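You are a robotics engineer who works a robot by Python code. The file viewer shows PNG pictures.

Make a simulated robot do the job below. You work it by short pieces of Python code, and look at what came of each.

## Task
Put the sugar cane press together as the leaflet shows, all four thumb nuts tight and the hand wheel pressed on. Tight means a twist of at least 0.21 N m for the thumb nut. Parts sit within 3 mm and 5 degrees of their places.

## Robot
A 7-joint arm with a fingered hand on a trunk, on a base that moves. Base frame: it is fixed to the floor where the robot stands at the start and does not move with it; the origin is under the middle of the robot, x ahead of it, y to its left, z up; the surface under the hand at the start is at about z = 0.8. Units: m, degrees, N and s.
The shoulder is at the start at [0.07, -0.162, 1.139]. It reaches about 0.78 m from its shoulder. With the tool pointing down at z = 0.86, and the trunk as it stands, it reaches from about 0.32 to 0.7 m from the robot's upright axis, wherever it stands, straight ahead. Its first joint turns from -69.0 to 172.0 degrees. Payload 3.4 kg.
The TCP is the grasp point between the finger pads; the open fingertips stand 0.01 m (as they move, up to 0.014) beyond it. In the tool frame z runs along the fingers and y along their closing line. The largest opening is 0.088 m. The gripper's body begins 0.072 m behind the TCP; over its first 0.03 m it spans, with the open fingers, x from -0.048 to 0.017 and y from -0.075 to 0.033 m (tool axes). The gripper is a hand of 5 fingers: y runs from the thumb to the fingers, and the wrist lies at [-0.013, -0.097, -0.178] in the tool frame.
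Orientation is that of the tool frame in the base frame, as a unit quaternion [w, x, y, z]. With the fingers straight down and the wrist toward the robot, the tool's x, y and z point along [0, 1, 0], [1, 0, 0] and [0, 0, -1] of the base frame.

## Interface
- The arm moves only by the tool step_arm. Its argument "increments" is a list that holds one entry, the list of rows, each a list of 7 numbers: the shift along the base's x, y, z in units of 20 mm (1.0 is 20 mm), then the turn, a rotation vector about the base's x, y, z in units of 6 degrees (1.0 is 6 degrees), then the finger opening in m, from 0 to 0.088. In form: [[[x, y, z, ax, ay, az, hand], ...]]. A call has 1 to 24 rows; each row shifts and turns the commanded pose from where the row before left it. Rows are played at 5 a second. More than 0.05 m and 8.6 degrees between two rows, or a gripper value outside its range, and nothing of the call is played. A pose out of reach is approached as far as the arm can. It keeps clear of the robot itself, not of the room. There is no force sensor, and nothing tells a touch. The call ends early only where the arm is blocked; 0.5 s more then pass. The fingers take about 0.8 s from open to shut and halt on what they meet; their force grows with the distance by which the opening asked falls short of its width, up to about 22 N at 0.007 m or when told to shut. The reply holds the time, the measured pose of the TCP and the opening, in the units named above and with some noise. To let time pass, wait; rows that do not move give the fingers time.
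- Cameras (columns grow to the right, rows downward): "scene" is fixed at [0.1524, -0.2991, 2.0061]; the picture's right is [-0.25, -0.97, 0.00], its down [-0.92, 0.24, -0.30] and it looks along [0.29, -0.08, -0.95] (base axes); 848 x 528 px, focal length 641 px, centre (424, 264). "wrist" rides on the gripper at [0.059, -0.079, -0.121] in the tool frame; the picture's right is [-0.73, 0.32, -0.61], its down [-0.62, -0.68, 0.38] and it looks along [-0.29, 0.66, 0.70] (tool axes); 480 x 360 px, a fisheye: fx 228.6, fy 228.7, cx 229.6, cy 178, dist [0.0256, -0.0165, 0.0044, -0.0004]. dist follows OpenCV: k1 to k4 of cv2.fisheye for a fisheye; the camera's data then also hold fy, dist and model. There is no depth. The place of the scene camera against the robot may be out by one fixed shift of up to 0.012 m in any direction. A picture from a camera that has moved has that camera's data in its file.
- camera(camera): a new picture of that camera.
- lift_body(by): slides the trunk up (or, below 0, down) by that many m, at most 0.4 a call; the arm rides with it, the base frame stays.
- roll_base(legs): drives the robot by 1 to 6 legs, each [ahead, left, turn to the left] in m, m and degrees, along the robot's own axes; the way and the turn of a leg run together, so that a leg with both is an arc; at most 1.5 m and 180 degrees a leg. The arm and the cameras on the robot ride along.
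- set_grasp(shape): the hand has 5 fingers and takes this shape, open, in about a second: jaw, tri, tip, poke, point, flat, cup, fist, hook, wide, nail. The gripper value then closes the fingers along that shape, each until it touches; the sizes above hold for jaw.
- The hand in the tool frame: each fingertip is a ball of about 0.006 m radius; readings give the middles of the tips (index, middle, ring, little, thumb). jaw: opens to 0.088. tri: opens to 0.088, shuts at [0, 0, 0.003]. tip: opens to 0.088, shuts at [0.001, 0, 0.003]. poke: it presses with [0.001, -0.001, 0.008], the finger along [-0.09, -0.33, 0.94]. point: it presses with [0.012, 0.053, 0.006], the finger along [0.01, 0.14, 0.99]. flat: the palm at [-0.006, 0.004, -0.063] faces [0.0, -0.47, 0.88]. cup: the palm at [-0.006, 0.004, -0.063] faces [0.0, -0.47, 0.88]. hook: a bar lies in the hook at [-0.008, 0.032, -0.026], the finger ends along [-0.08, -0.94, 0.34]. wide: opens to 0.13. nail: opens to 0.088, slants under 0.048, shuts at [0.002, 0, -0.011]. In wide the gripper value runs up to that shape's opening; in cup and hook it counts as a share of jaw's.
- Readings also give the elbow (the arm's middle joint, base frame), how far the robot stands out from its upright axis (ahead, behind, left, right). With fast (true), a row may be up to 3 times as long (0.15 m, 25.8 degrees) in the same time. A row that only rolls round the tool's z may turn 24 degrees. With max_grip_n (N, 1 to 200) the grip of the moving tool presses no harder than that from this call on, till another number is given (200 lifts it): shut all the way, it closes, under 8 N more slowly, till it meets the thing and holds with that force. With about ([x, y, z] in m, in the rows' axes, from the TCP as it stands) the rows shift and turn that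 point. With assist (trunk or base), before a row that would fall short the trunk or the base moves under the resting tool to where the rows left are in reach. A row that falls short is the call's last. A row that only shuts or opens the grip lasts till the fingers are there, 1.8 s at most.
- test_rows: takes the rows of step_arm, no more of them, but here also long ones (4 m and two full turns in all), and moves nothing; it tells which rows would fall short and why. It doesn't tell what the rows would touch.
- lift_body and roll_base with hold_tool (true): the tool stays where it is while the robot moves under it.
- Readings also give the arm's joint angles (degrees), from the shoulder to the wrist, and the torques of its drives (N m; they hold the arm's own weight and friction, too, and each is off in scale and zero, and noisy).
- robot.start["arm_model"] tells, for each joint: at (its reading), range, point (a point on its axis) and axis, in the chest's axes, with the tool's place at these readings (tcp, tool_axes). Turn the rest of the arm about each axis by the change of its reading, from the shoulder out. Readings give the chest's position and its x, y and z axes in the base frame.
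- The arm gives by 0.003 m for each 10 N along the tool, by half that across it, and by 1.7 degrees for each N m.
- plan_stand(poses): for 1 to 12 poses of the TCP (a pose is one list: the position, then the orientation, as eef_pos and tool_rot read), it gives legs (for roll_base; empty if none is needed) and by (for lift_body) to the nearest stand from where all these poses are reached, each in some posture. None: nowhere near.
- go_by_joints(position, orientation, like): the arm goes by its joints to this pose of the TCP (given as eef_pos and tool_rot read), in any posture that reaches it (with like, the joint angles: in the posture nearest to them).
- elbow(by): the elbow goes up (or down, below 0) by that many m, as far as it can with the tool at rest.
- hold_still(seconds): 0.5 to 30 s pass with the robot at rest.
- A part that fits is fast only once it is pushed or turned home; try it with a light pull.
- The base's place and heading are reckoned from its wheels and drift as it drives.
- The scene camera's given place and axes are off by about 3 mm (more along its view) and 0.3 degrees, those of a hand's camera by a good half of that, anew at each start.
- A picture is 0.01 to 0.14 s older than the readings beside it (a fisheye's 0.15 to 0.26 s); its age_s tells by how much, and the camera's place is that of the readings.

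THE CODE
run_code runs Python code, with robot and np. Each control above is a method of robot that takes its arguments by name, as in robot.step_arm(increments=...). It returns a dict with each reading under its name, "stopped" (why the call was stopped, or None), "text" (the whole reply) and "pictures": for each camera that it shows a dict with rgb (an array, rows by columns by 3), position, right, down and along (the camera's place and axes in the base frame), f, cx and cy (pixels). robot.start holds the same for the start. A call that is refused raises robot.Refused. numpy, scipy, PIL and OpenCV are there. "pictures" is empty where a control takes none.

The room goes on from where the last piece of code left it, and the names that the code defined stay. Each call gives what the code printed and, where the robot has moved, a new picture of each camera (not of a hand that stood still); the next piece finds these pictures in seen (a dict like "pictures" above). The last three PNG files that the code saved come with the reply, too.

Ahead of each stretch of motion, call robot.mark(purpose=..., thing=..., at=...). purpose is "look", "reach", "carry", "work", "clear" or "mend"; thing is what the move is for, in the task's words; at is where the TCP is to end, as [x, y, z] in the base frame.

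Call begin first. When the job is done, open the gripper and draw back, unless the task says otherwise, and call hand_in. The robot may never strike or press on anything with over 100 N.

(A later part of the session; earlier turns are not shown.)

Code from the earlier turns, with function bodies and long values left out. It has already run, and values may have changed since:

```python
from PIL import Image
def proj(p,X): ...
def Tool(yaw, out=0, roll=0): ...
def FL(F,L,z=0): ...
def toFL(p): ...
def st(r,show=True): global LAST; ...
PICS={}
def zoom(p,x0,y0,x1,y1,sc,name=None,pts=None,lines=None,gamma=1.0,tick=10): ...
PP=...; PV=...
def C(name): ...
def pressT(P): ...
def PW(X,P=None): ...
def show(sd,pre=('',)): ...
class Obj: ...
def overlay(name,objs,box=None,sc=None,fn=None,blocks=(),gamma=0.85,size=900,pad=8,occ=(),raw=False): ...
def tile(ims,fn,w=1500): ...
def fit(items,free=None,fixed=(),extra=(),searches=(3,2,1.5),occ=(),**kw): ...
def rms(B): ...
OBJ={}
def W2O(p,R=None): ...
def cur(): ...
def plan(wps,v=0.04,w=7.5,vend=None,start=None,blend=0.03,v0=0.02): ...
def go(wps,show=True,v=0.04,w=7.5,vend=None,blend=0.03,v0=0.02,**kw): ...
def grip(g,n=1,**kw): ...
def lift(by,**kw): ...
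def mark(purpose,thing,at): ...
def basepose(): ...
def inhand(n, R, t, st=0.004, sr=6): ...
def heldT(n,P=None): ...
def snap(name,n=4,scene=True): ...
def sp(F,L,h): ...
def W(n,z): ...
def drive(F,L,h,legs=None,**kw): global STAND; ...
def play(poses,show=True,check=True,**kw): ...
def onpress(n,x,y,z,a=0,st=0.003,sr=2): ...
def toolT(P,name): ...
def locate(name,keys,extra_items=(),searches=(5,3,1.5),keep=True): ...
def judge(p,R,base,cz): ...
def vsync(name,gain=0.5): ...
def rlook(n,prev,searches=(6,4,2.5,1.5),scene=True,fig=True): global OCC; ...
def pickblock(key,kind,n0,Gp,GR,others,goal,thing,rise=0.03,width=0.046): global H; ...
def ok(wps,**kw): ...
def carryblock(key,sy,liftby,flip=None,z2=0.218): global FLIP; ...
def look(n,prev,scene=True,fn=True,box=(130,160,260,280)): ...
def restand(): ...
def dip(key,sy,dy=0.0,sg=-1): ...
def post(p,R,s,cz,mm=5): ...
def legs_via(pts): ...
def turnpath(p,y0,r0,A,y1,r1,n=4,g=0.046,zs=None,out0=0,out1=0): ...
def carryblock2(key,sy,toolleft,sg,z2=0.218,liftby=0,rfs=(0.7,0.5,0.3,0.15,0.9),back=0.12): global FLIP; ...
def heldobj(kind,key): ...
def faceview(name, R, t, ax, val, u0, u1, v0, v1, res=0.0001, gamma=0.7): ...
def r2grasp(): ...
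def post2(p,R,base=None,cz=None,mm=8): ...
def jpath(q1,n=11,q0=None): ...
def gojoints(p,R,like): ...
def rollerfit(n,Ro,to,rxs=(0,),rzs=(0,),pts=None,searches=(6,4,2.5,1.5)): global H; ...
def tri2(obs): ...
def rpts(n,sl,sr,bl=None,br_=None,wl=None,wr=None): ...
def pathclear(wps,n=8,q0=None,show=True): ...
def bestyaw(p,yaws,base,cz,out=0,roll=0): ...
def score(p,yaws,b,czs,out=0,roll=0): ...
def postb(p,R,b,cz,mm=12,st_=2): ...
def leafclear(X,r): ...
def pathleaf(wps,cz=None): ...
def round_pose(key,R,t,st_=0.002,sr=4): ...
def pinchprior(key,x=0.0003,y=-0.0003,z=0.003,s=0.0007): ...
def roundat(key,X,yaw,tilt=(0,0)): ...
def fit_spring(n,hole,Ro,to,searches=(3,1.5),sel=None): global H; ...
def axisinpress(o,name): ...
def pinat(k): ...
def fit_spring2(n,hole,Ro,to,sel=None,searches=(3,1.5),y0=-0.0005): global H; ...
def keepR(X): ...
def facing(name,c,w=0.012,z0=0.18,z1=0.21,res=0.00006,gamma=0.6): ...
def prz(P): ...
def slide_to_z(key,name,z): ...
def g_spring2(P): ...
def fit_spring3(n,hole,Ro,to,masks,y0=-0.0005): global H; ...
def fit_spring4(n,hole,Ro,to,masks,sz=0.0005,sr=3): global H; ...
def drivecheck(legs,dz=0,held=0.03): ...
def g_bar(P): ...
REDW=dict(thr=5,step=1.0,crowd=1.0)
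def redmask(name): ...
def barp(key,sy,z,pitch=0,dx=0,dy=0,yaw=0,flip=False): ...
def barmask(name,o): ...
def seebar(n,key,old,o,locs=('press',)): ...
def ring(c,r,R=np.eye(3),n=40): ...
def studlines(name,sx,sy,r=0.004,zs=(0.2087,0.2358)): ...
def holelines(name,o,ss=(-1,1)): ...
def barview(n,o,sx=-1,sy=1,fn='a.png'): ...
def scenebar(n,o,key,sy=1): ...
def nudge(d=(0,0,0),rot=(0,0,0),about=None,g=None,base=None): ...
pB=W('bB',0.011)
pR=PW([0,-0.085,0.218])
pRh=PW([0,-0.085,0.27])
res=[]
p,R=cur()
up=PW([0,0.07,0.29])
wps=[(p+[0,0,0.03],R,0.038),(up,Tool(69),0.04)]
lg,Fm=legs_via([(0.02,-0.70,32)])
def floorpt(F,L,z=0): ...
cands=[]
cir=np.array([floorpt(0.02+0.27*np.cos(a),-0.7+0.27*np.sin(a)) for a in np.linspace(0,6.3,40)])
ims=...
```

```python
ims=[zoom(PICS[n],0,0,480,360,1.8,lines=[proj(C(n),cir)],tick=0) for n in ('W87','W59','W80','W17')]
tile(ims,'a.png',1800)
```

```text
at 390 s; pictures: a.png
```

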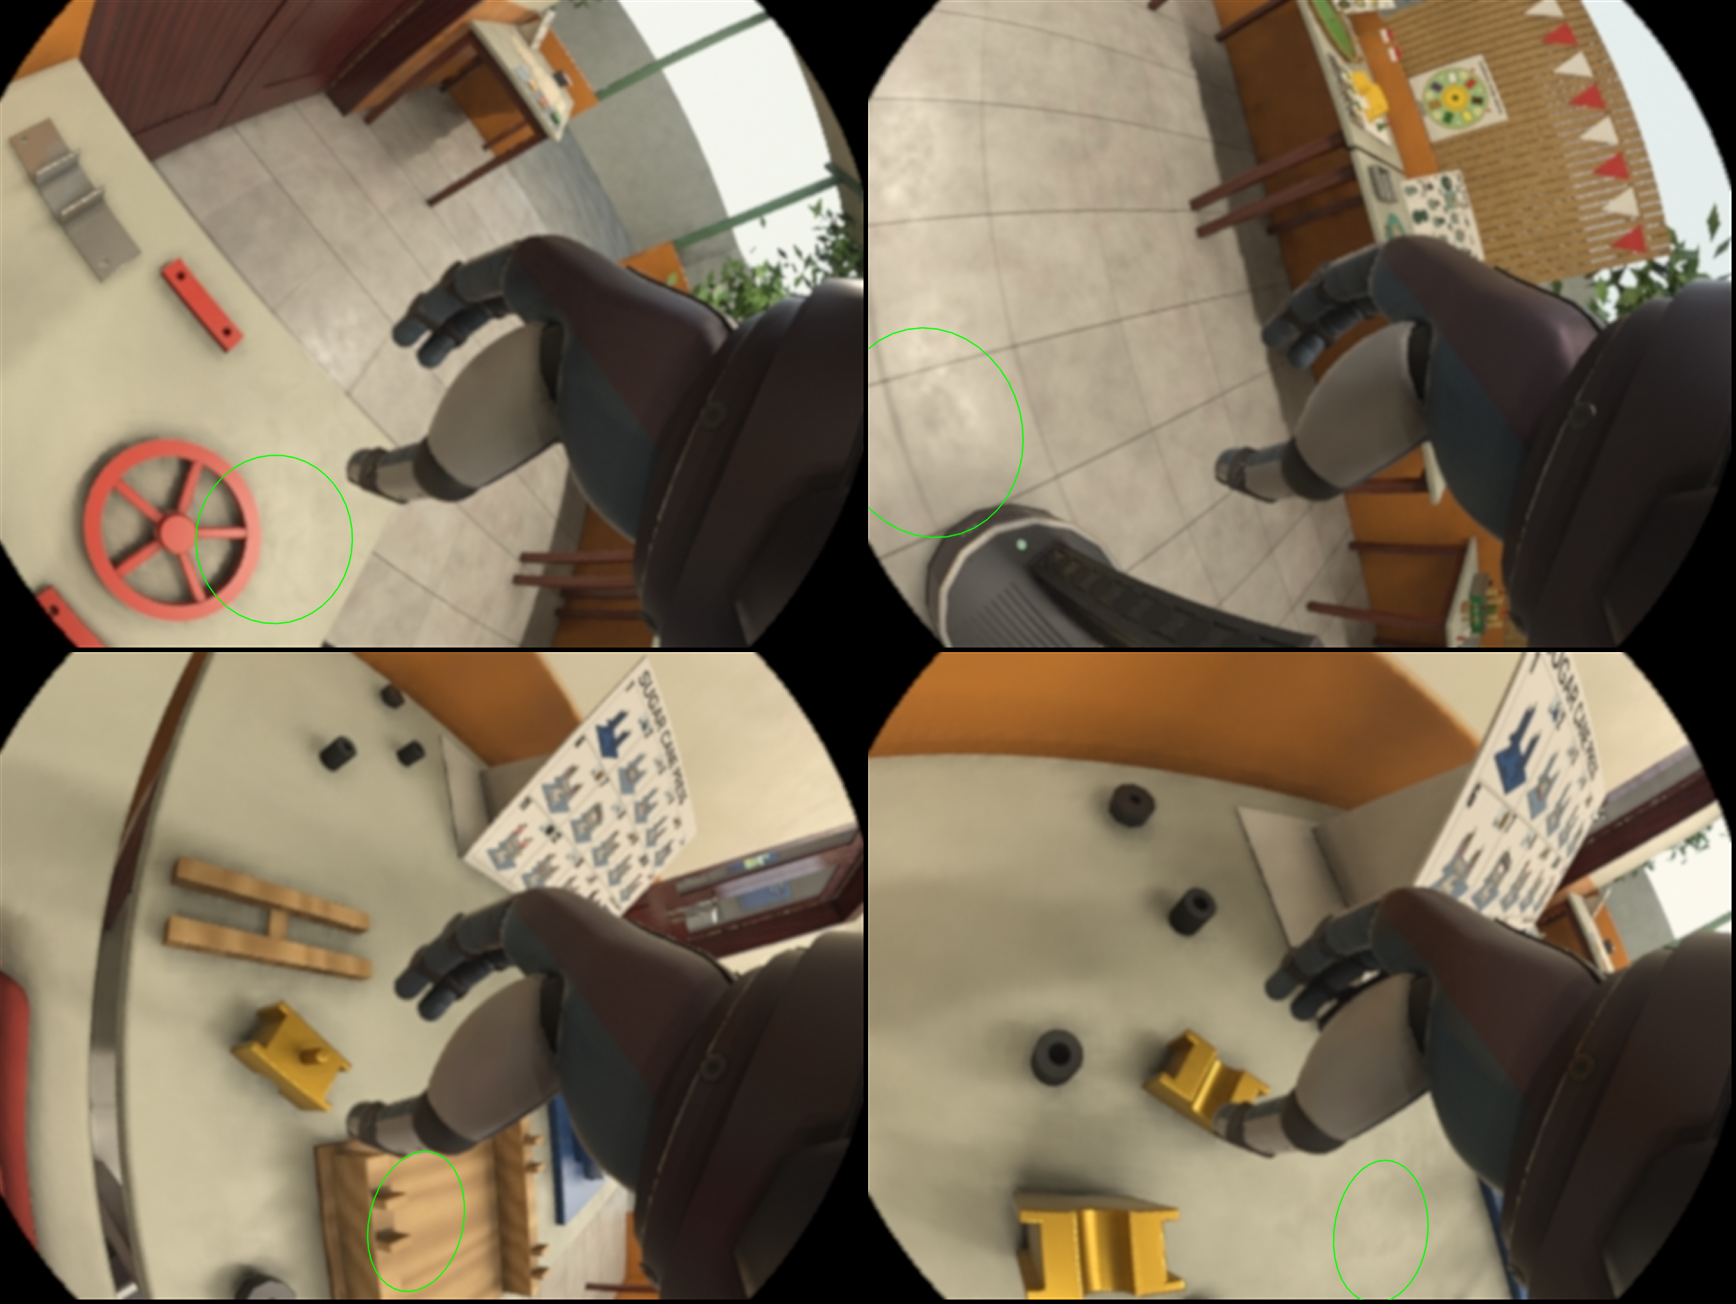

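```python
locate('W134',['press'])
bLP=Obj(g_bar,onpress('bLP',0,0.085,0.2087,0,0.001,1)); OBJ['bLP']=bLP
mark('reach','red bar',W('bB',0.011))
drive(0,0,0,legs=lg)
lift(-0.055)
snap('135'); locate('W135',['press'],searches=(8,4,2))
print(basepose(),toFL(cur()[0]))
```

```text
W134tx=-0.8(0.4)  W134ty=-0.7(0.4)  W134tz=-1.2(0.4)
  rot [0.04 0.02 0.01] W134:307/0.36
t 392.7 stop None pos [0.2837, -0.4851, 1.0938] q [0.002, 0.02, 1.0, -0.001] w 0.0394 
  j [53.9, 48.0, -52.9, 100.6, 76.8, -66.3, -14.5] tau [11.53, 2.89, 5.67, 1.76, -0.04, 0.33, 0.05] elb [0.1928, -0.8193, 1.2281] base [-0.2228, -0.6374, 31.3] cz 1.3456
resync mm [-1.3 -1.7  1.3] deg [-0.23 -0.07  0.14]
base F,L [ 0.016 -0.678  0.   ] 32.2
t 393.9 stop None pos [0.2837, -0.4847, 1.0379] q [0.002, 0.02, 1.0, -0.001] w 0.0394 
  j [53.6, 47.9, -52.7, 100.6, 76.7, -66.3, -14.6] tau [10.89, 3.25, 5.56, 1.33, 0.01, 0.5, -0.04] elb [0.1918, -0.82, 1.1747] base [-0.2228, -0.6375, 31.3] cz 1.2911
  cmd-meas mm [-0.7  1.3 -0.1]
W135tx=0.3(1.5)  W135ty=-0.2(1.5)  W135tz=-0.7(0.6)  st14a=0.98(0.16)  st14x=8.9(1.7)  st14y=-7.3(2.1)
  rot [0.   0.02 0.  ] W135:338/0.58
(np.float64(-0.2138886988335754), np.float64(-0.6447858478986301), np.float64(32.282554128683884)) [ 0.4401 -0.3545  1.038 ]
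at 394 s; pictures: scene, wrist
```

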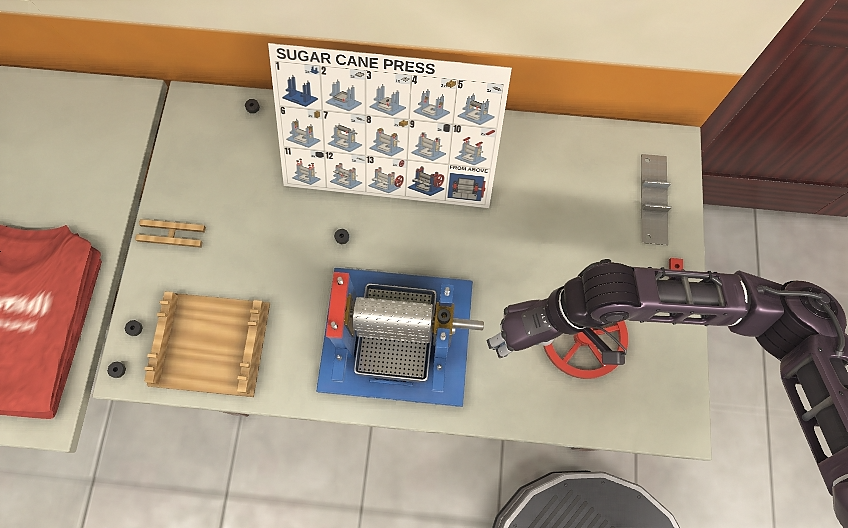

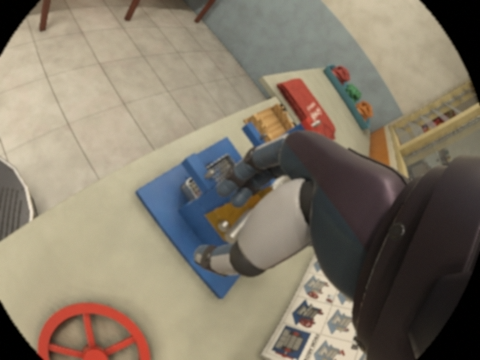

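```python
p,R=cur(); Hb=W('bB',0.036)
wps=[((p+Hb)/2+[0,0,0.04],Tool(79),0.04),(Hb+[0,0,0.04],Tool(68.8),0.04),(Hb,Tool(68.8),0.04)]
print(ok(wps)); pathclear(wps)
```

```text
(True, 'every row is in reach')
  clear [172, 184, 201, 223, 249, 243, 225, 206, 188, 170, 148, 126, 113] margin 16 err 0 end q [ 11.  68. -41.  55. 135. -46. -92.]
at 394 s; pictures: scene, wrist
```

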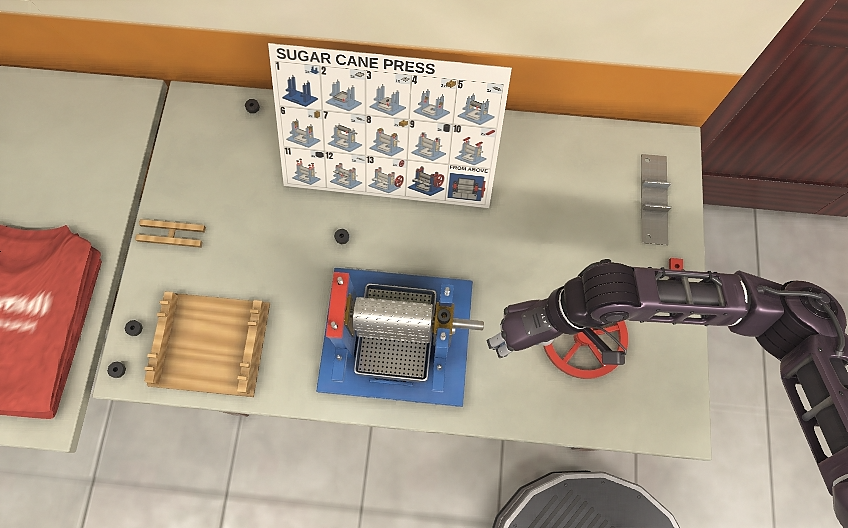

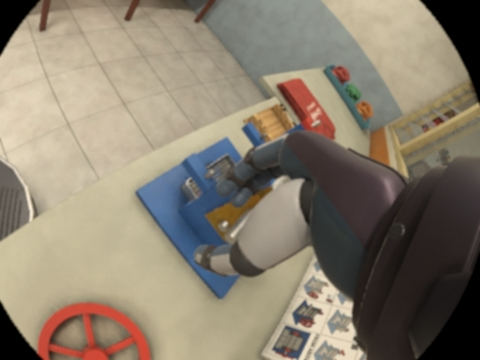

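```python
go(wps,v=0.04,vend=0.012)
snap('136'); redmask('W136')
B=locate('W136',['press'],extra_items=[(OBJ['bB'],'W136',REDW)],searches=(6,3,1.5))
R,t=toolT(PV,'W136'); Rb,tb=OBJ['bB'].pose(PV,'W136'); print('bar in tool',(R.T@(tb-t)*1e3).round(1), (R.T@Rb).round(3)); print(LAST['fingertips'])
Image.fromarray(overlay('W136',[OBJ['bB']],box=(110,150,280,300),size=800)).save('a.png')
```

```text
t 397.6 stop None pos [0.3444, -0.8598, 0.8359] q [0.001, 0.194, 0.981, 0.001] w 0.0394 
  j [10.0, 68.8, -40.8, 56.3, 135.6, -43.9, -92.2] tau [5.73, 11.9, 4.31, -0.34, 0.2, -0.11, 0.04] elb [0.106, -0.9548, 1.1729] base [-0.2228, -0.6375, 31.3] cz 1.2934
  rows 13 err mm [ 0.4  0.6 -0.1] deg [ 0.09 -0.13 -0.19]
W136tx=-2.5(0.3)  W136ty=-1.1(0.3)  W136tz=0.7(0.7)
  rot [-0.03  0.01 -0.05] W136:89/0.63 W136:245/0.38
bar in tool [-1.3  2.4 34.2] [[-1.     0.004 -0.001]
 [ 0.004  1.     0.004]
 [ 0.001  0.004 -1.   ]]
[[0.0066, 0.0263, 0.0028], [-0.0076, 0.0262, 0.0041], [-0.0209, -0.0054, -0.0459], [-0.0309, -0.0074, -0.052], [0.0005, -0.0271, 0.0024]]
at 398 s; pictures: scene, wrist, a.png
```

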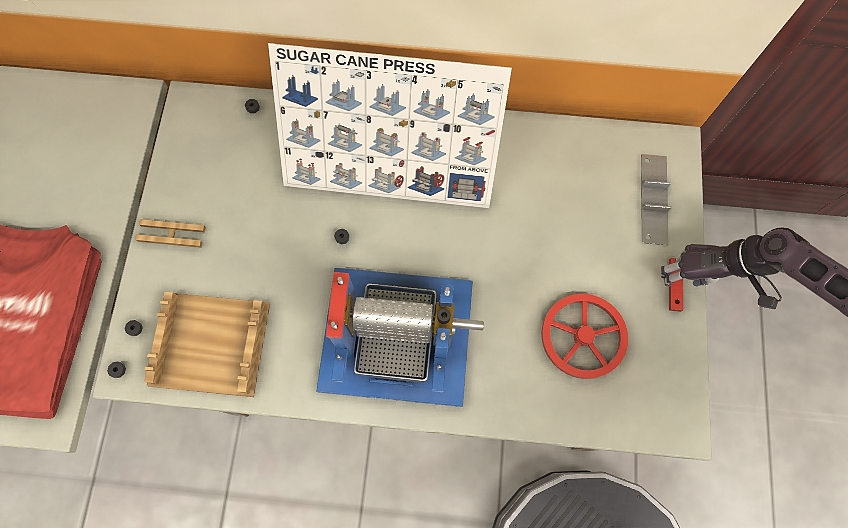

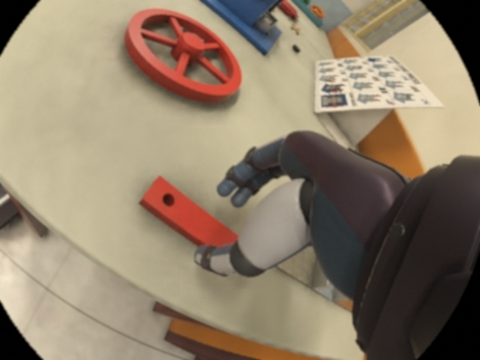

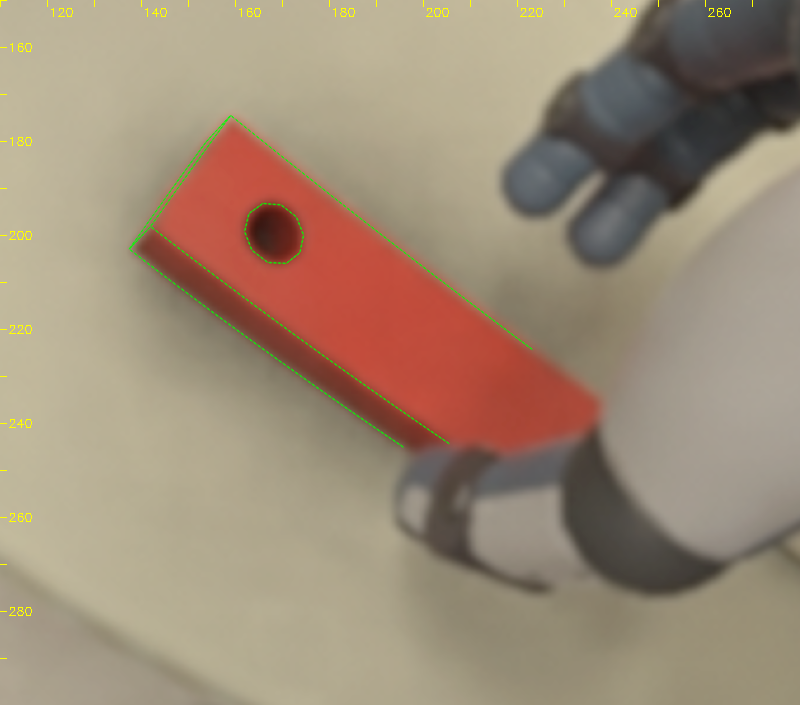

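```python
vsync('W136',0.9)
tgt=np.array([PV['bB_x'],PV['bB_y'],0.8017+0.0094])+Tool(68.8)[:,1]*0.001
wps=[(tgt+[0,0,0.012],Tool(68.8),0.038),(tgt,Tool(68.8),0.036)]
print(ok(wps)); go(wps,v=0.012,v0=0.008,vend=0.004)
snap('137',scene=False); redmask('W137')
B=locate('W137',['press'],extra_items=[(OBJ['bB'],'W137',REDW)])
R,t=toolT(PV,'W137'); Rb,tb=OBJ['bB'].pose(PV,'W137'); print('bar in tool',(R.T@(tb-t)*1e3).round(1), (R.T@Rb).round(3)); print(LAST['fingertips'])
```

```text
vsync mm [-2.2 -1.8 -0.2] deg [ 0.18 -0.13 -0.21]
(True, 'every row is in reach')
t 398.5 stop None pos [0.3462, -0.8568, 0.8124] q [0.0, 0.19, 0.982, -0.002] w 0.0365 
  j [13.3, 63.5, -41.1, 48.7, 132.9, -46.6, -95.0] tau [5.37, 12.0, 4.06, 0.15, 0.29, -0.03, -0.01] elb [0.1091, -0.9373, 1.1467] base [-0.2228, -0.6375, 31.3] cz 1.2934
  rows 3 err mm [1.8 2.7 1.3] deg [-0.22  0.04  0.28]
W137tx=-2.4(0.2)  W137ty=-1.3(0.2)  W137tz=2.5(0.5)
  rot [-0.03  0.   -0.03] W137:77/0.71 W137:268/0.31
bar in tool [ 0.1 -2.  13.1] [[-1.    -0.005  0.002]
 [-0.005  1.    -0.004]
 [-0.002 -0.004 -1.   ]]
[[0.007, 0.0242, 0.0027], [-0.0068, 0.024, 0.0033], [-0.021, -0.004, -0.0466], [-0.0309, -0.0074, -0.052], [0.0005, -0.0253, 0.0025]]
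at 399 s; pictures: scene, wrist
```

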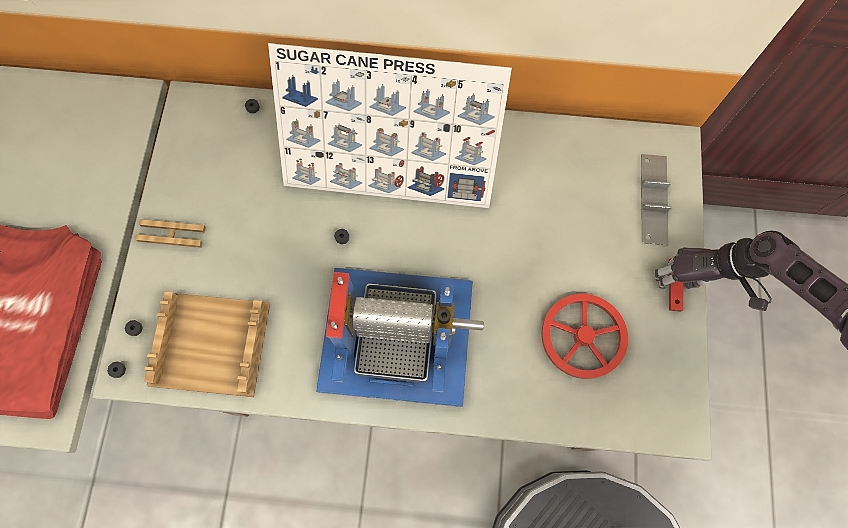

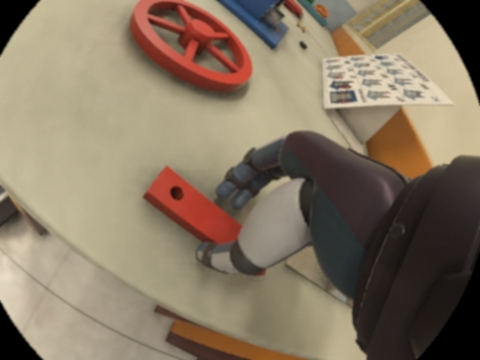

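```python
p,R=cur(); q=p+[0,0,-0.003]
play([(*W2O(q,R),0.034),(*W2O(q,R),0.030)])
r=grip(0.0,n=4,max_grip_n=14)
print(LAST['fingertips'],LAST['gripper_width'])
snap('138',scene=False); redmask('W138')
B=locate('W138',['press'],extra_items=[(OBJ['bB'],'W138',REDW)])
R,t=toolT(PV,'W138'); Rb,tb=OBJ['bB'].pose(PV,'W138'); print('bar in tool',(R.T@(tb-t)*1e3).round(1), (R.T@Rb).round(3))
hb=Obj(g_bar,inhand('hbB1',R.T@Rb,R.T@(tb-t),0.002,3))
sd,B=fit([(hb,'W138',REDW)],free=['hbB1_t','hbB1_r'],searches=(4,2,1.5)); show(sd,('hbB1',)); rms(B)
print(heldT('hbB1'))
Image.fromarray(overlay('W138',[hb],box=(120,150,280,290),size=800)).save('a.png')
```

```text
t 399.4 stop None pos [0.3467, -0.8564, 0.809] q [0.0, 0.19, 0.982, -0.002] w 0.0271 
  j [13.7, 62.7, -41.0, 47.5, 132.7, -47.0, -95.6] tau [4.9, 10.88, 3.69, 0.03, 0.13, -0.02, -0.08] elb [0.1126, -0.9343, 1.1458] base [-0.2228, -0.6375, 31.3] cz 1.2934
  rows 2 err mm [2.3 3.1 0.9] deg [-0.22  0.04  0.28]
t 400.6 stop None pos [0.3467, -0.8559, 0.8092] q [0.001, 0.19, 0.982, -0.001] w 0.0225 
  j [13.7, 62.7, -41.0, 47.5, 132.7, -47.0, -95.6] tau [3.59, 11.99, 3.21, -0.42, -0.06, 0.06, -0.08] elb [0.1126, -0.9343, 1.1458] base [-0.2228, -0.6375, 31.3] cz 1.2934
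  rows 4 err mm [2.3 3.6 1.1] deg [-0.13 -0.09  0.28]
[[0.0076, 0.0164, 0.0037], [-0.0079, 0.0156, 0.0022], [-0.0214, -0.0043, -0.0541], [-0.0308, -0.0038, -0.0591], [0.0003, -0.0145, 0.0021]] 0.0225
W138tx=-0.0(0.3)  W138ty=0.3(0.3)  W138tz=1.4(0.6)
  rot [0.02 0.04 0.03] W138:75/0.34 W138:81/0.79
bar in tool [ 0.2 -4.5  8.2] [[-1.    -0.005 -0.001]
 [-0.005  1.    -0.004]
 [ 0.001 -0.004 -1.   ]]
hbB1_rx=-2.75(1.49)  hbB1_ry=-1.26(1.21)  hbB1_rz=-1.19(1.07)  hbB1_tx=0.2(0.2)  hbB1_ty=-0.2(1.0)  hbB1_tz=-1.4(0.9)
W138:102/0.40
(array([[-0.9994, -0.0264,  0.0204],
       [-0.0254,  0.9987,  0.0441],
       [-0.0215,  0.0436, -0.9988]]), array([ 0.    , -0.0046,  0.0096]))
at 401 s; pictures: scene, wrist, a.png
```

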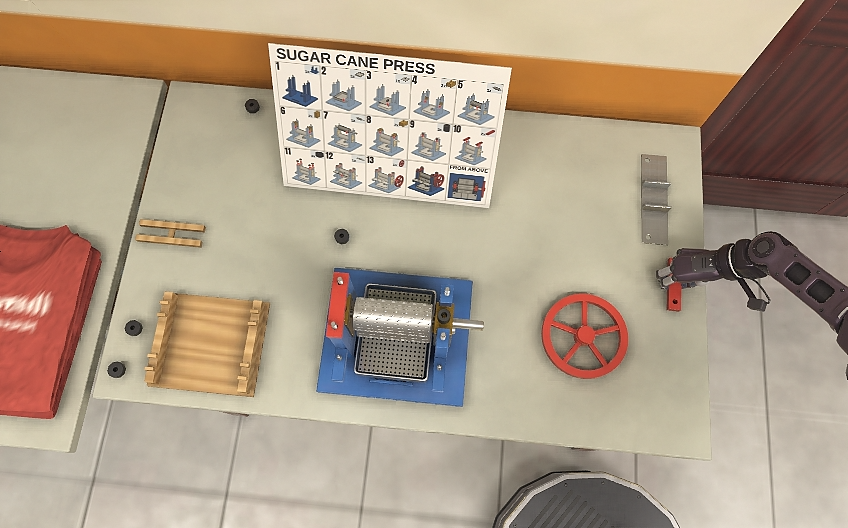

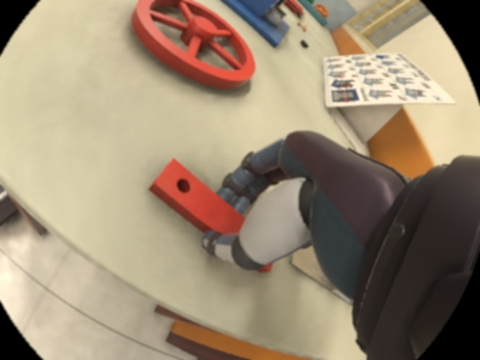

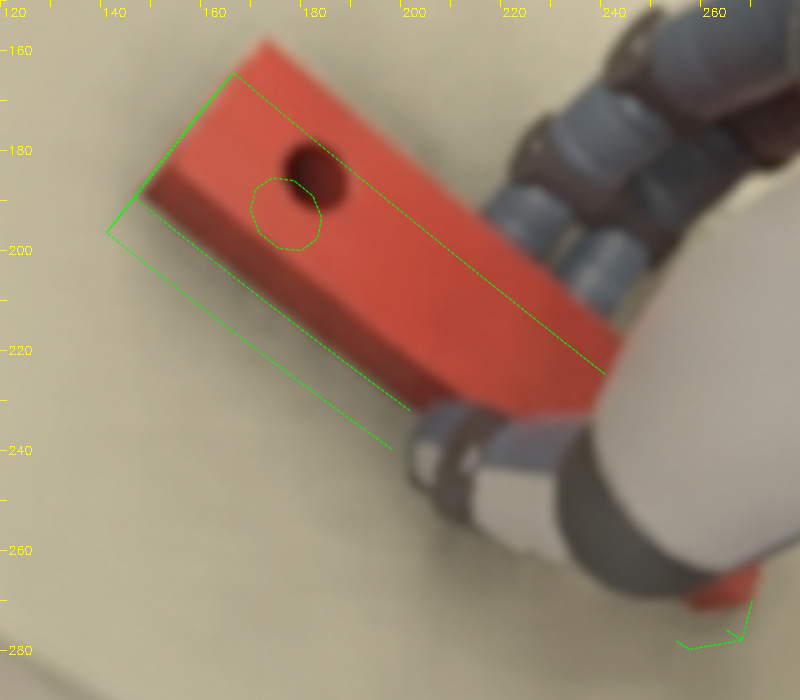

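```python
r=grip(0.0,n=4)
print(LAST['fingertips'],LAST['gripper_width'])
snap('139',scene=False); redmask('W139')
B=locate('W139',['press'])
R,t=toolT(PV,'W139'); Rb,tb=OBJ['bB'].pose(PV,'W139')
hb.pose=inhand('hbB1',R.T@Rb,np.array([0.0002,0.0008,0.0085]),0.002,2); PP['hbB1_tz']=(0,0.0005)
sd,B=fit([(hb,'W139',REDW)],free=['hbB1_t','hbB1_r'],searches=(6,4,2,1.5)); show(sd,('hbB1',)); rms(B)
print(heldT('hbB1'))
Image.fromarray(overlay('W139',[hb],box=(120,150,280,290),size=800)).save('a.png')
```

```text
t 401.5 stop None pos [0.3466, -0.8562, 0.8092] q [0.0, 0.19, 0.982, -0.002] w 0.0225 
  j [13.7, 62.7, -41.0, 47.5, 132.7, -47.0, -95.6] tau [4.21, 11.38, 2.96, -0.79, -0.17, 0.0, -0.05] elb [0.1126, -0.9343, 1.1458] base [-0.2228, -0.6375, 31.3] cz 1.2924
  rows 4 err mm [2.2 3.3 1.1] deg [-0.22  0.04  0.28]
[[0.0076, 0.0164, 0.0037], [-0.0079, 0.0156, 0.0022], [-0.0214, -0.0043, -0.0541], [-0.0308, -0.0038, -0.0591], [0.0003, -0.0145, 0.0021]] 0.0225
W139tx=-0.2(1.1)  W139ty=0.5(1.4)  W139tz=0.6(0.8)
  rot [-0.    0.02  0.  ] W139:74/0.48
hbB1_rx=0.15(1.01)  hbB1_ry=-0.02(0.80)  hbB1_rz=-1.09(0.39)  hbB1_tx=0.2(0.2)  hbB1_ty=0.8(0.4)  hbB1_tz=0.3(0.4)
W139:223/0.39
(array([[-0.9997, -0.0236, -0.0004],
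       [-0.0236,  0.9997, -0.0066],
       [ 0.0006, -0.0066, -1.    ]]), array([-0.    ,  0.0016,  0.0082]))
at 402 s; pictures: scene, wrist, a.png
```

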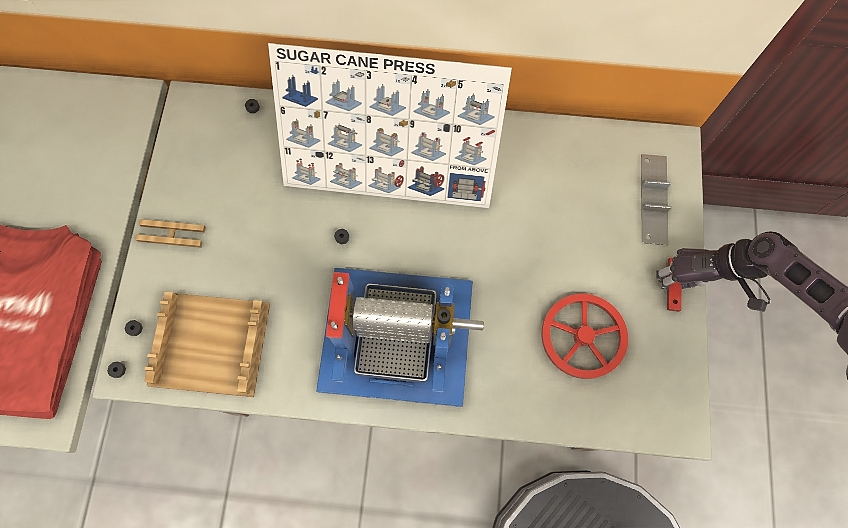

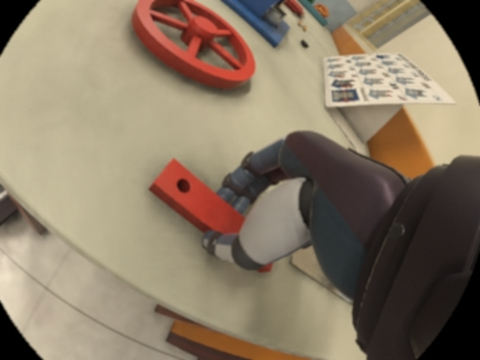

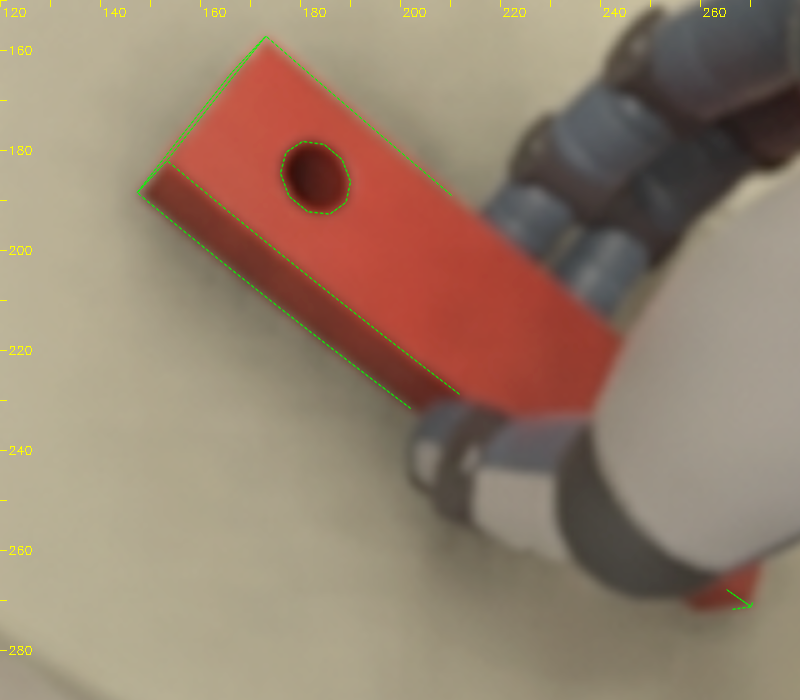

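```python
mark('carry','red bar',PW([0,-0.085,0.217]))
p,R=cur()
go([(p+[0,0,0.012],R,0.0),(p+[0,0.004,0.05],R,0.0)],v=0.015,v0=0.004)
print(LAST['fingertips'],LAST['gripper_width'])
snap('140',scene=False); seebar('140','hbB2','hbB1',hb)
print(heldT('hbB2'))
Image.fromarray(overlay('W140',[hb],box=(120,150,280,290),size=800,raw=True)).save('a.png')
```

```text
t 402.7 stop None pos [0.3477, -0.8524, 0.8582] q [0.002, 0.19, 0.982, -0.002] w 0.0223 
  j [9.4, 72.3, -40.0, 62.3, 133.1, -42.7, -86.9] tau [6.33, 12.48, 5.05, -0.21, 0.41, -0.1, 0.01] elb [0.1059, -0.965, 1.1852] base [-0.2228, -0.6375, 31.3] cz 1.2932
  rows 4 err mm [3.2 3.1 0.1] deg [-0.27 -0.18  0.28]
[[0.0066, 0.0162, 0.0027], [-0.0081, 0.0158, 0.0028], [-0.0214, -0.0043, -0.0541], [-0.0308, -0.0038, -0.0591], [0.0003, -0.0145, 0.0021]] 0.0223
hbB2_rx=0.39(1.00)  hbB2_ry=-0.06(0.72)  hbB2_rz=0.20(0.38)  hbB2_tx=0.1(0.2)  hbB2_ty=-0.2(0.4)  hbB2_tz=0.0(0.5)
W140:218/0.26
W140tx=-1.2(1.0)  W140ty=0.4(1.4)  W140tz=-1.2(0.9)
  rot [0.01 0.06 0.03] W140:102/0.24
 hole -1 bottom [ 117.9 -519.4   46.5] top [ 117.8 -519.5   57.6]
 hole 1 bottom [ 190.  -521.7   46.7] top [ 190.  -521.8   57.8]
 rot [ 0.41 -0.2  -1.78]
(array([[-0.9998, -0.0201,  0.0008],
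       [-0.0201,  0.9997, -0.0134],
       [-0.0005, -0.0134, -0.9999]]), array([-0.0001,  0.0014,  0.0082]))
at 403 s; pictures: scene, wrist, a.png
```

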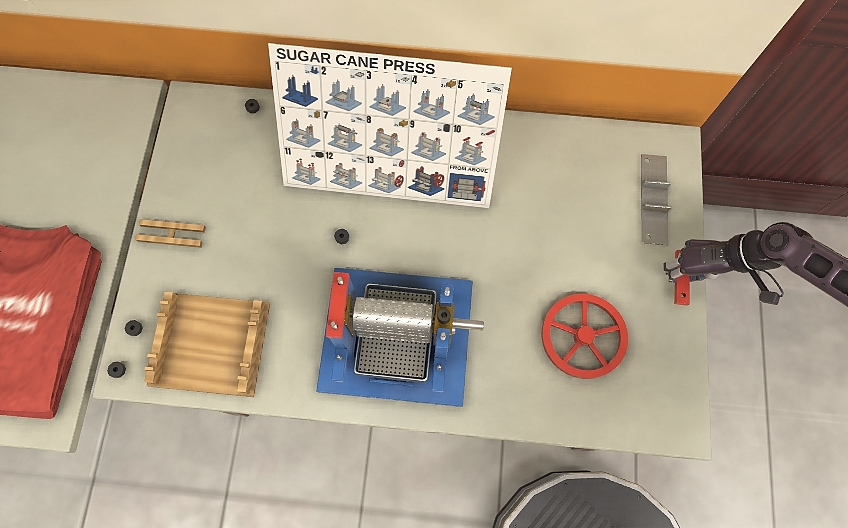

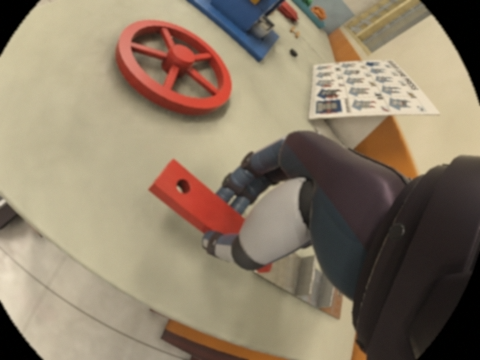

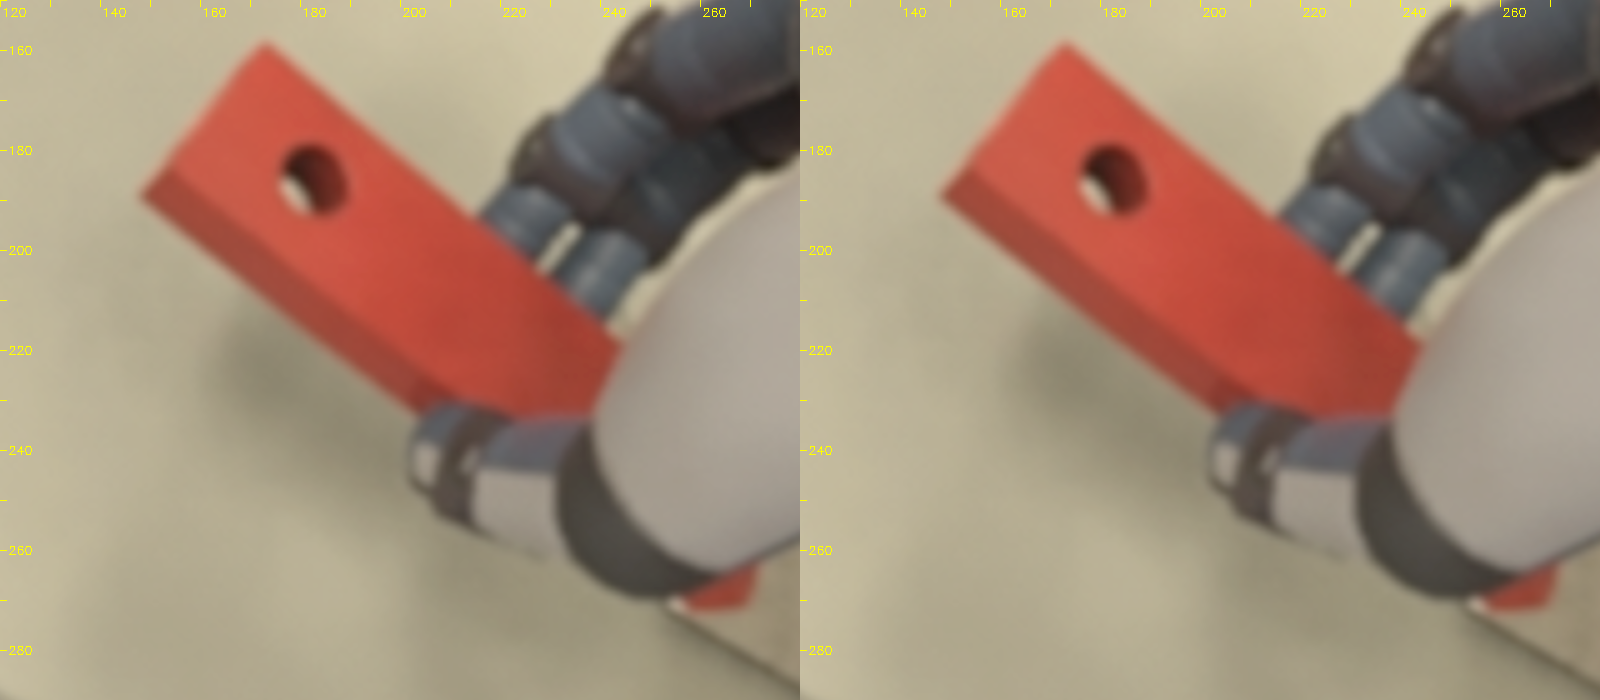

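```python
def gos(wps,idle=1,**kw):
    pk={k:kw.pop(k) for k in list(kw) if k in('v','w','vend','blend','v0')}
    ps=plan(wps,**pk); return play(ps+[ps[-1]]*idle,**kw)
Rp,tp=pressT(PV)
p,R=cur(); H,RH=barp('hbB2',-1,0.246,-3)
a=PW([0.10,-0.42,0.19]); b=PW([0.02,-0.20,0.275]); d=PW([0,-0.10,0.275])
wps=[(a,Tool(69),0.0),(b,RH,0.0),(d,RH,0.0),(H+[0,0,0.007],RH,0.0),(H,RH,0.0)]
print(ok(wps)); 
if pathclear(wps)>40 and ok(wps)[0]:
    gos(wps,v=0.04,vend=0.007)
    print(LAST['fingertips'],LAST['gripper_width'])
    snap('141'); seebar('141','hbB3','hbB2',hb); barview('141',hb,-1,-1); ob=scenebar('141',hb,'sb141')
```

```text
(True, 'every row is in reach')
  clear [156, 185, 214, 242, 267, 283, 270, 248, 230, 213, 193, 172, 150, 133, 119, 108] margin 8 err 0 end q [ 64.  28. -53.  74.  60. -68.  -4.]
t 406.5 stop None pos [0.3642, -0.389, 1.0556] q [0.024, 0.173, 0.985, -0.01] w 0.0215 
  j [65.7, 28.6, -56.7, 74.0, 62.0, -66.5, -3.4] tau [15.25, 1.77, 5.93, 2.67, -0.1, 0.62, 0.03] elb [0.2103, -0.7095, 1.1888] base [-0.2228, -0.6375, 31.3] cz 1.2935
  rows 17 err mm [ 2.7  3.  -0.3] deg [ 0.18 -0.01  0.16]
[[0.0066, 0.0162, 0.0027], [-0.0081, 0.0158, 0.0028], [-0.0208, -0.0032, -0.0548], [-0.0308, -0.0038, -0.0591], [0.0003, -0.0145, 0.0021]] 0.0215
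hbB3_rx=-0.55(0.99)  hbB3_ry=-0.47(0.85)  hbB3_rz=-0.38(0.50)  hbB3_tx=-0.1(0.2)  hbB3_ty=-0.4(0.4)  hbB3_tz=-0.2(0.6)
W141:219/0.22
W141tx=-1.4(0.3)  W141ty=-1.3(0.3)  W141tz=0.4(0.4)
  rot [ 0.04  0.02 -0.02] W141:405/0.38
 hole -1 bottom [-34.  -84.1 243.5] top [-34.7 -84.  254.6]
 hole 1 bottom [ 38.1 -84.3 248. ] top [ 37.4 -84.2 259. ]
 rot [-0.47 -3.51 -0.2 ]
S141:156/0.50
 scene hole -1 bottom [-34.6 -84.1 243.5]
 scene hole 1 bottom [ 37.5 -83.8 248.1]
 rot [-0.48 -3.68  0.26] [np.float64(0.48), np.float64(0.49), np.float64(0.66)]
at 406 s; pictures: scene, wrist, a.png
```

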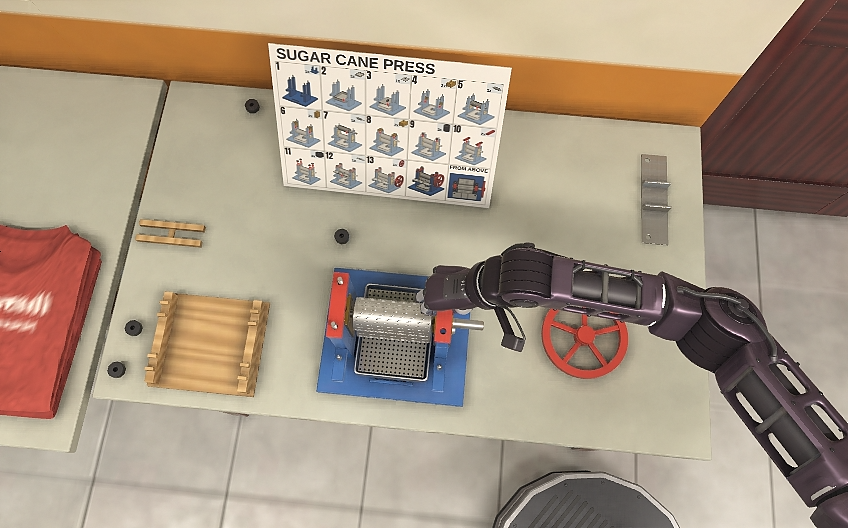

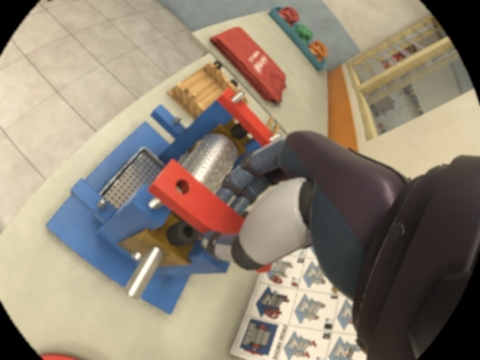

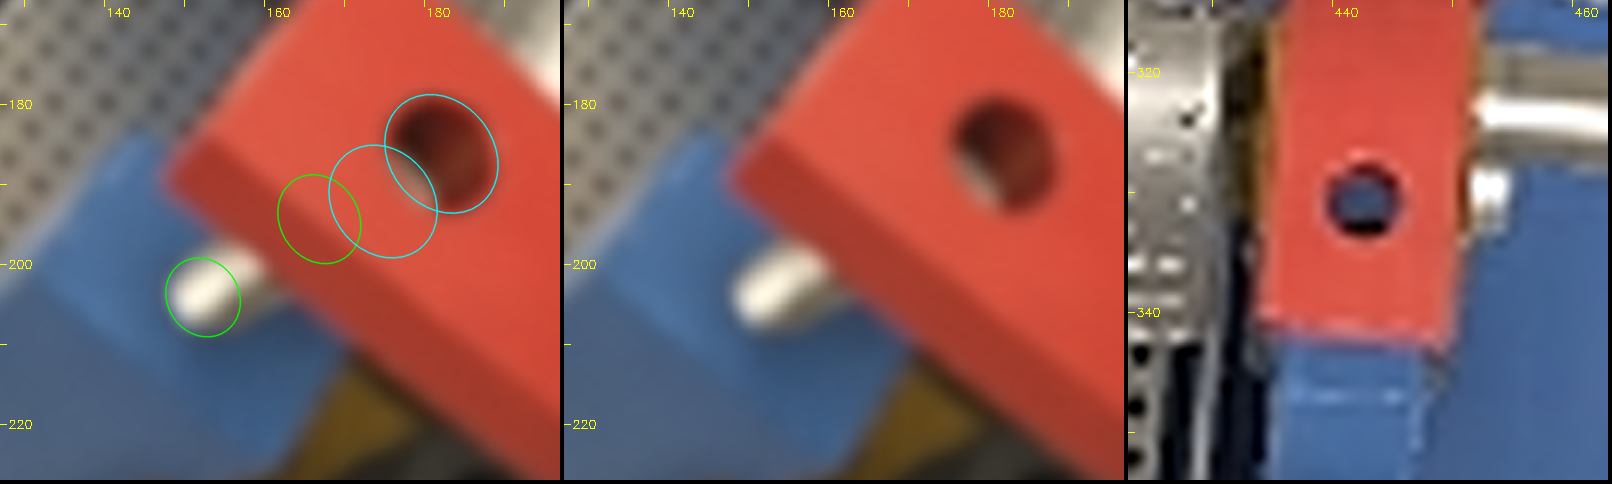

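```python
w=nudge((-1.2,-0.4,-4.0),(0.2,0,0))
gos([w],v=0.0025,v0=0.0025)
snap('142'); seebar('142','hbB4','hbB3',hb); barview('142',hb,-1,-1); ob=scenebar('142',hb,'sb142')
```

```text
t 407.8 stop None pos [0.3636, -0.3907, 1.0544] q [0.024, 0.172, 0.985, -0.015] w 0.0215 
  j [65.6, 28.4, -56.9, 73.8, 61.9, -66.7, -3.3] tau [15.27, 1.8, 5.78, 2.36, -0.09, 0.62, 0.02] elb [0.212, -0.7071, 1.1919] base [-0.2228, -0.6375, 31.3] cz 1.2935
  rows 3 err mm [3.3 1.3 2.5] deg [-0.57  0.16  0.26]
hbB4_rx=-0.05(0.99)  hbB4_ry=-0.64(0.73)  hbB4_rz=-0.55(0.48)  hbB4_tx=0.1(0.1)  hbB4_ty=-0.2(0.4)  hbB4_tz=0.3(0.6)
W142:267/0.17
W142tx=-2.2(0.3)  W142ty=-0.1(0.3)  W142tz=0.8(0.4)
  rot [0.   0.02 0.01] W142:396/0.36
 hole -1 bottom [-34.8 -83.7 241.2] top [-35.6 -83.6 252.2]
 hole 1 bottom [ 37.2 -84.6 246.3] top [ 36.4 -84.4 257.4]
 rot [-0.97 -4.1  -0.73]
S142:158/0.49
 scene hole -1 bottom [-35.6 -84.1 241.1]
 scene hole 1 bottom [ 36.4 -83.9 246.5]
 rot [-0.96 -4.25  0.11] [np.float64(0.48), np.float64(0.49), np.float64(0.66)]
at 408 s; pictures: scene, wrist, a.png
```

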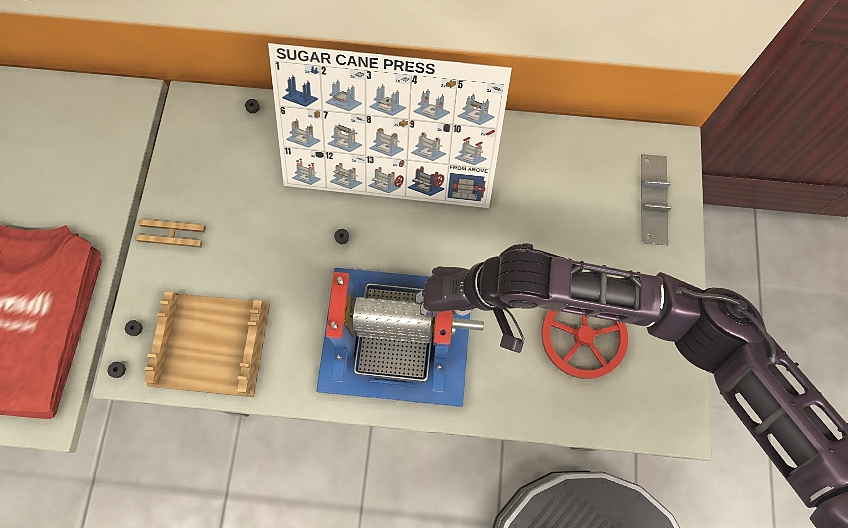

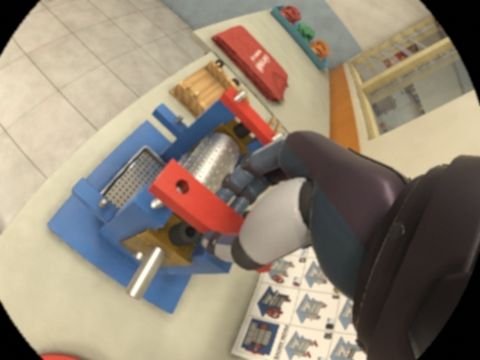

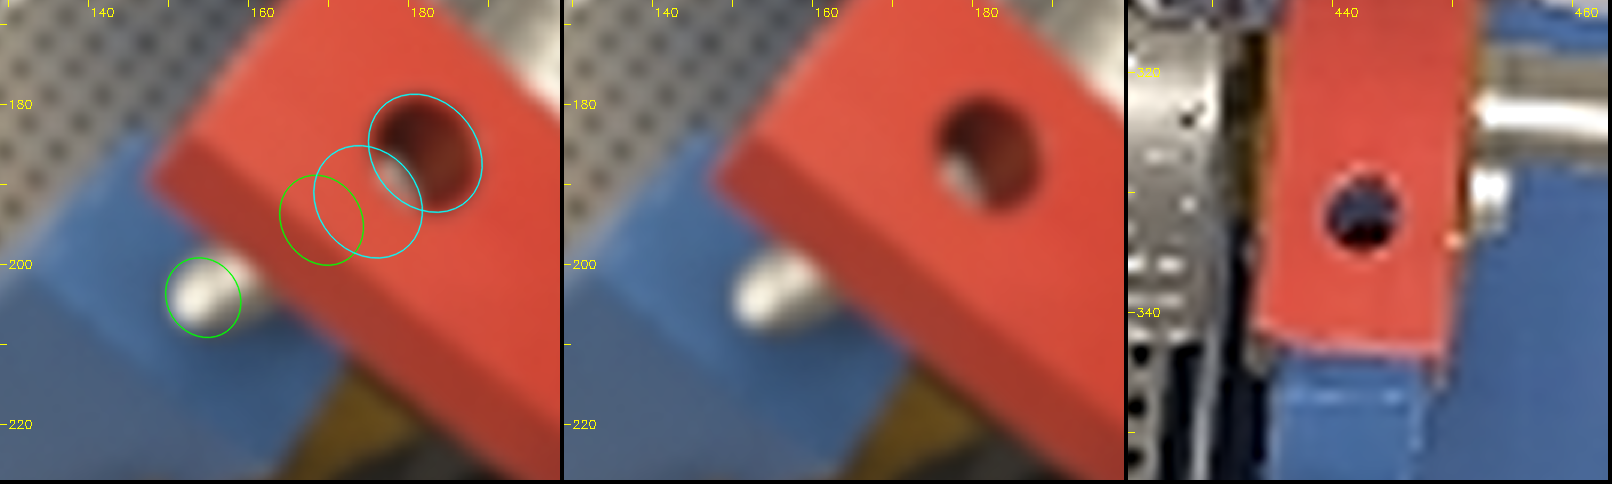

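```python
ws=[nudge((-0.7,-0.8,-1.2),(0.5,0,0.2)),nudge((-0.8,-0.9,-3.0),(0.6,0,0.2)),nudge((-0.8,-0.9,-5.0),(0.6,0,0.2)),nudge((-0.8,-0.9,-6.5),(0.6,0,0.2))]
play([(*W2O(w[0],w[1]),0.0) for w in ws+[ws[-1]]])
snap('143'); seebar('143','hbB5','hbB4',hb); barview('143',hb,-1,-1); ob=scenebar('143',hb,'sb143')
```

```text
t 409.0 stop None pos [0.362, -0.3897, 1.0463] q [0.024, 0.173, 0.985, -0.008] w 0.0215 
  j [64.3, 28.8, -56.7, 74.6, 61.4, -65.3, -3.1] tau [15.13, 0.66, 5.64, 2.34, 0.05, 0.56, 0.03] elb [0.2087, -0.7102, 1.183] base [-0.2228, -0.6375, 31.3] cz 1.2935
  rows 5 err mm [2.8 2.8 0.9] deg [-0.34  0.24 -0.03]
hbB5_rx=0.06(0.97)  hbB5_ry=-0.00(0.78)  hbB5_rz=0.80(0.40)  hbB5_tx=0.2(0.2)  hbB5_ty=0.4(0.4)  hbB5_tz=-0.0(0.6)
W143:229/0.28
W143tx=-2.1(0.3)  W143ty=-0.9(0.3)  W143tz=0.8(0.4)
  rot [-0.    0.02 -0.05] W143:410/0.29
 hole -1 bottom [-36.5 -85.4 233.6] top [-37.3 -85.4 244.7]
 hole 1 bottom [ 35.5 -85.3 238.5] top [ 34.8 -85.3 249.6]
 rot [-0.19 -3.93  0.04]
S143:123/0.23
 scene hole -1 bottom [-37.2 -85.2 233.5]
 scene hole 1 bottom [ 34.9 -85.3 238.6]
 rot [-0.14 -4.09 -0.08] [np.float64(0.49), np.float64(0.49), np.float64(0.74)]
at 409 s; pictures: scene, wrist, a.png
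```

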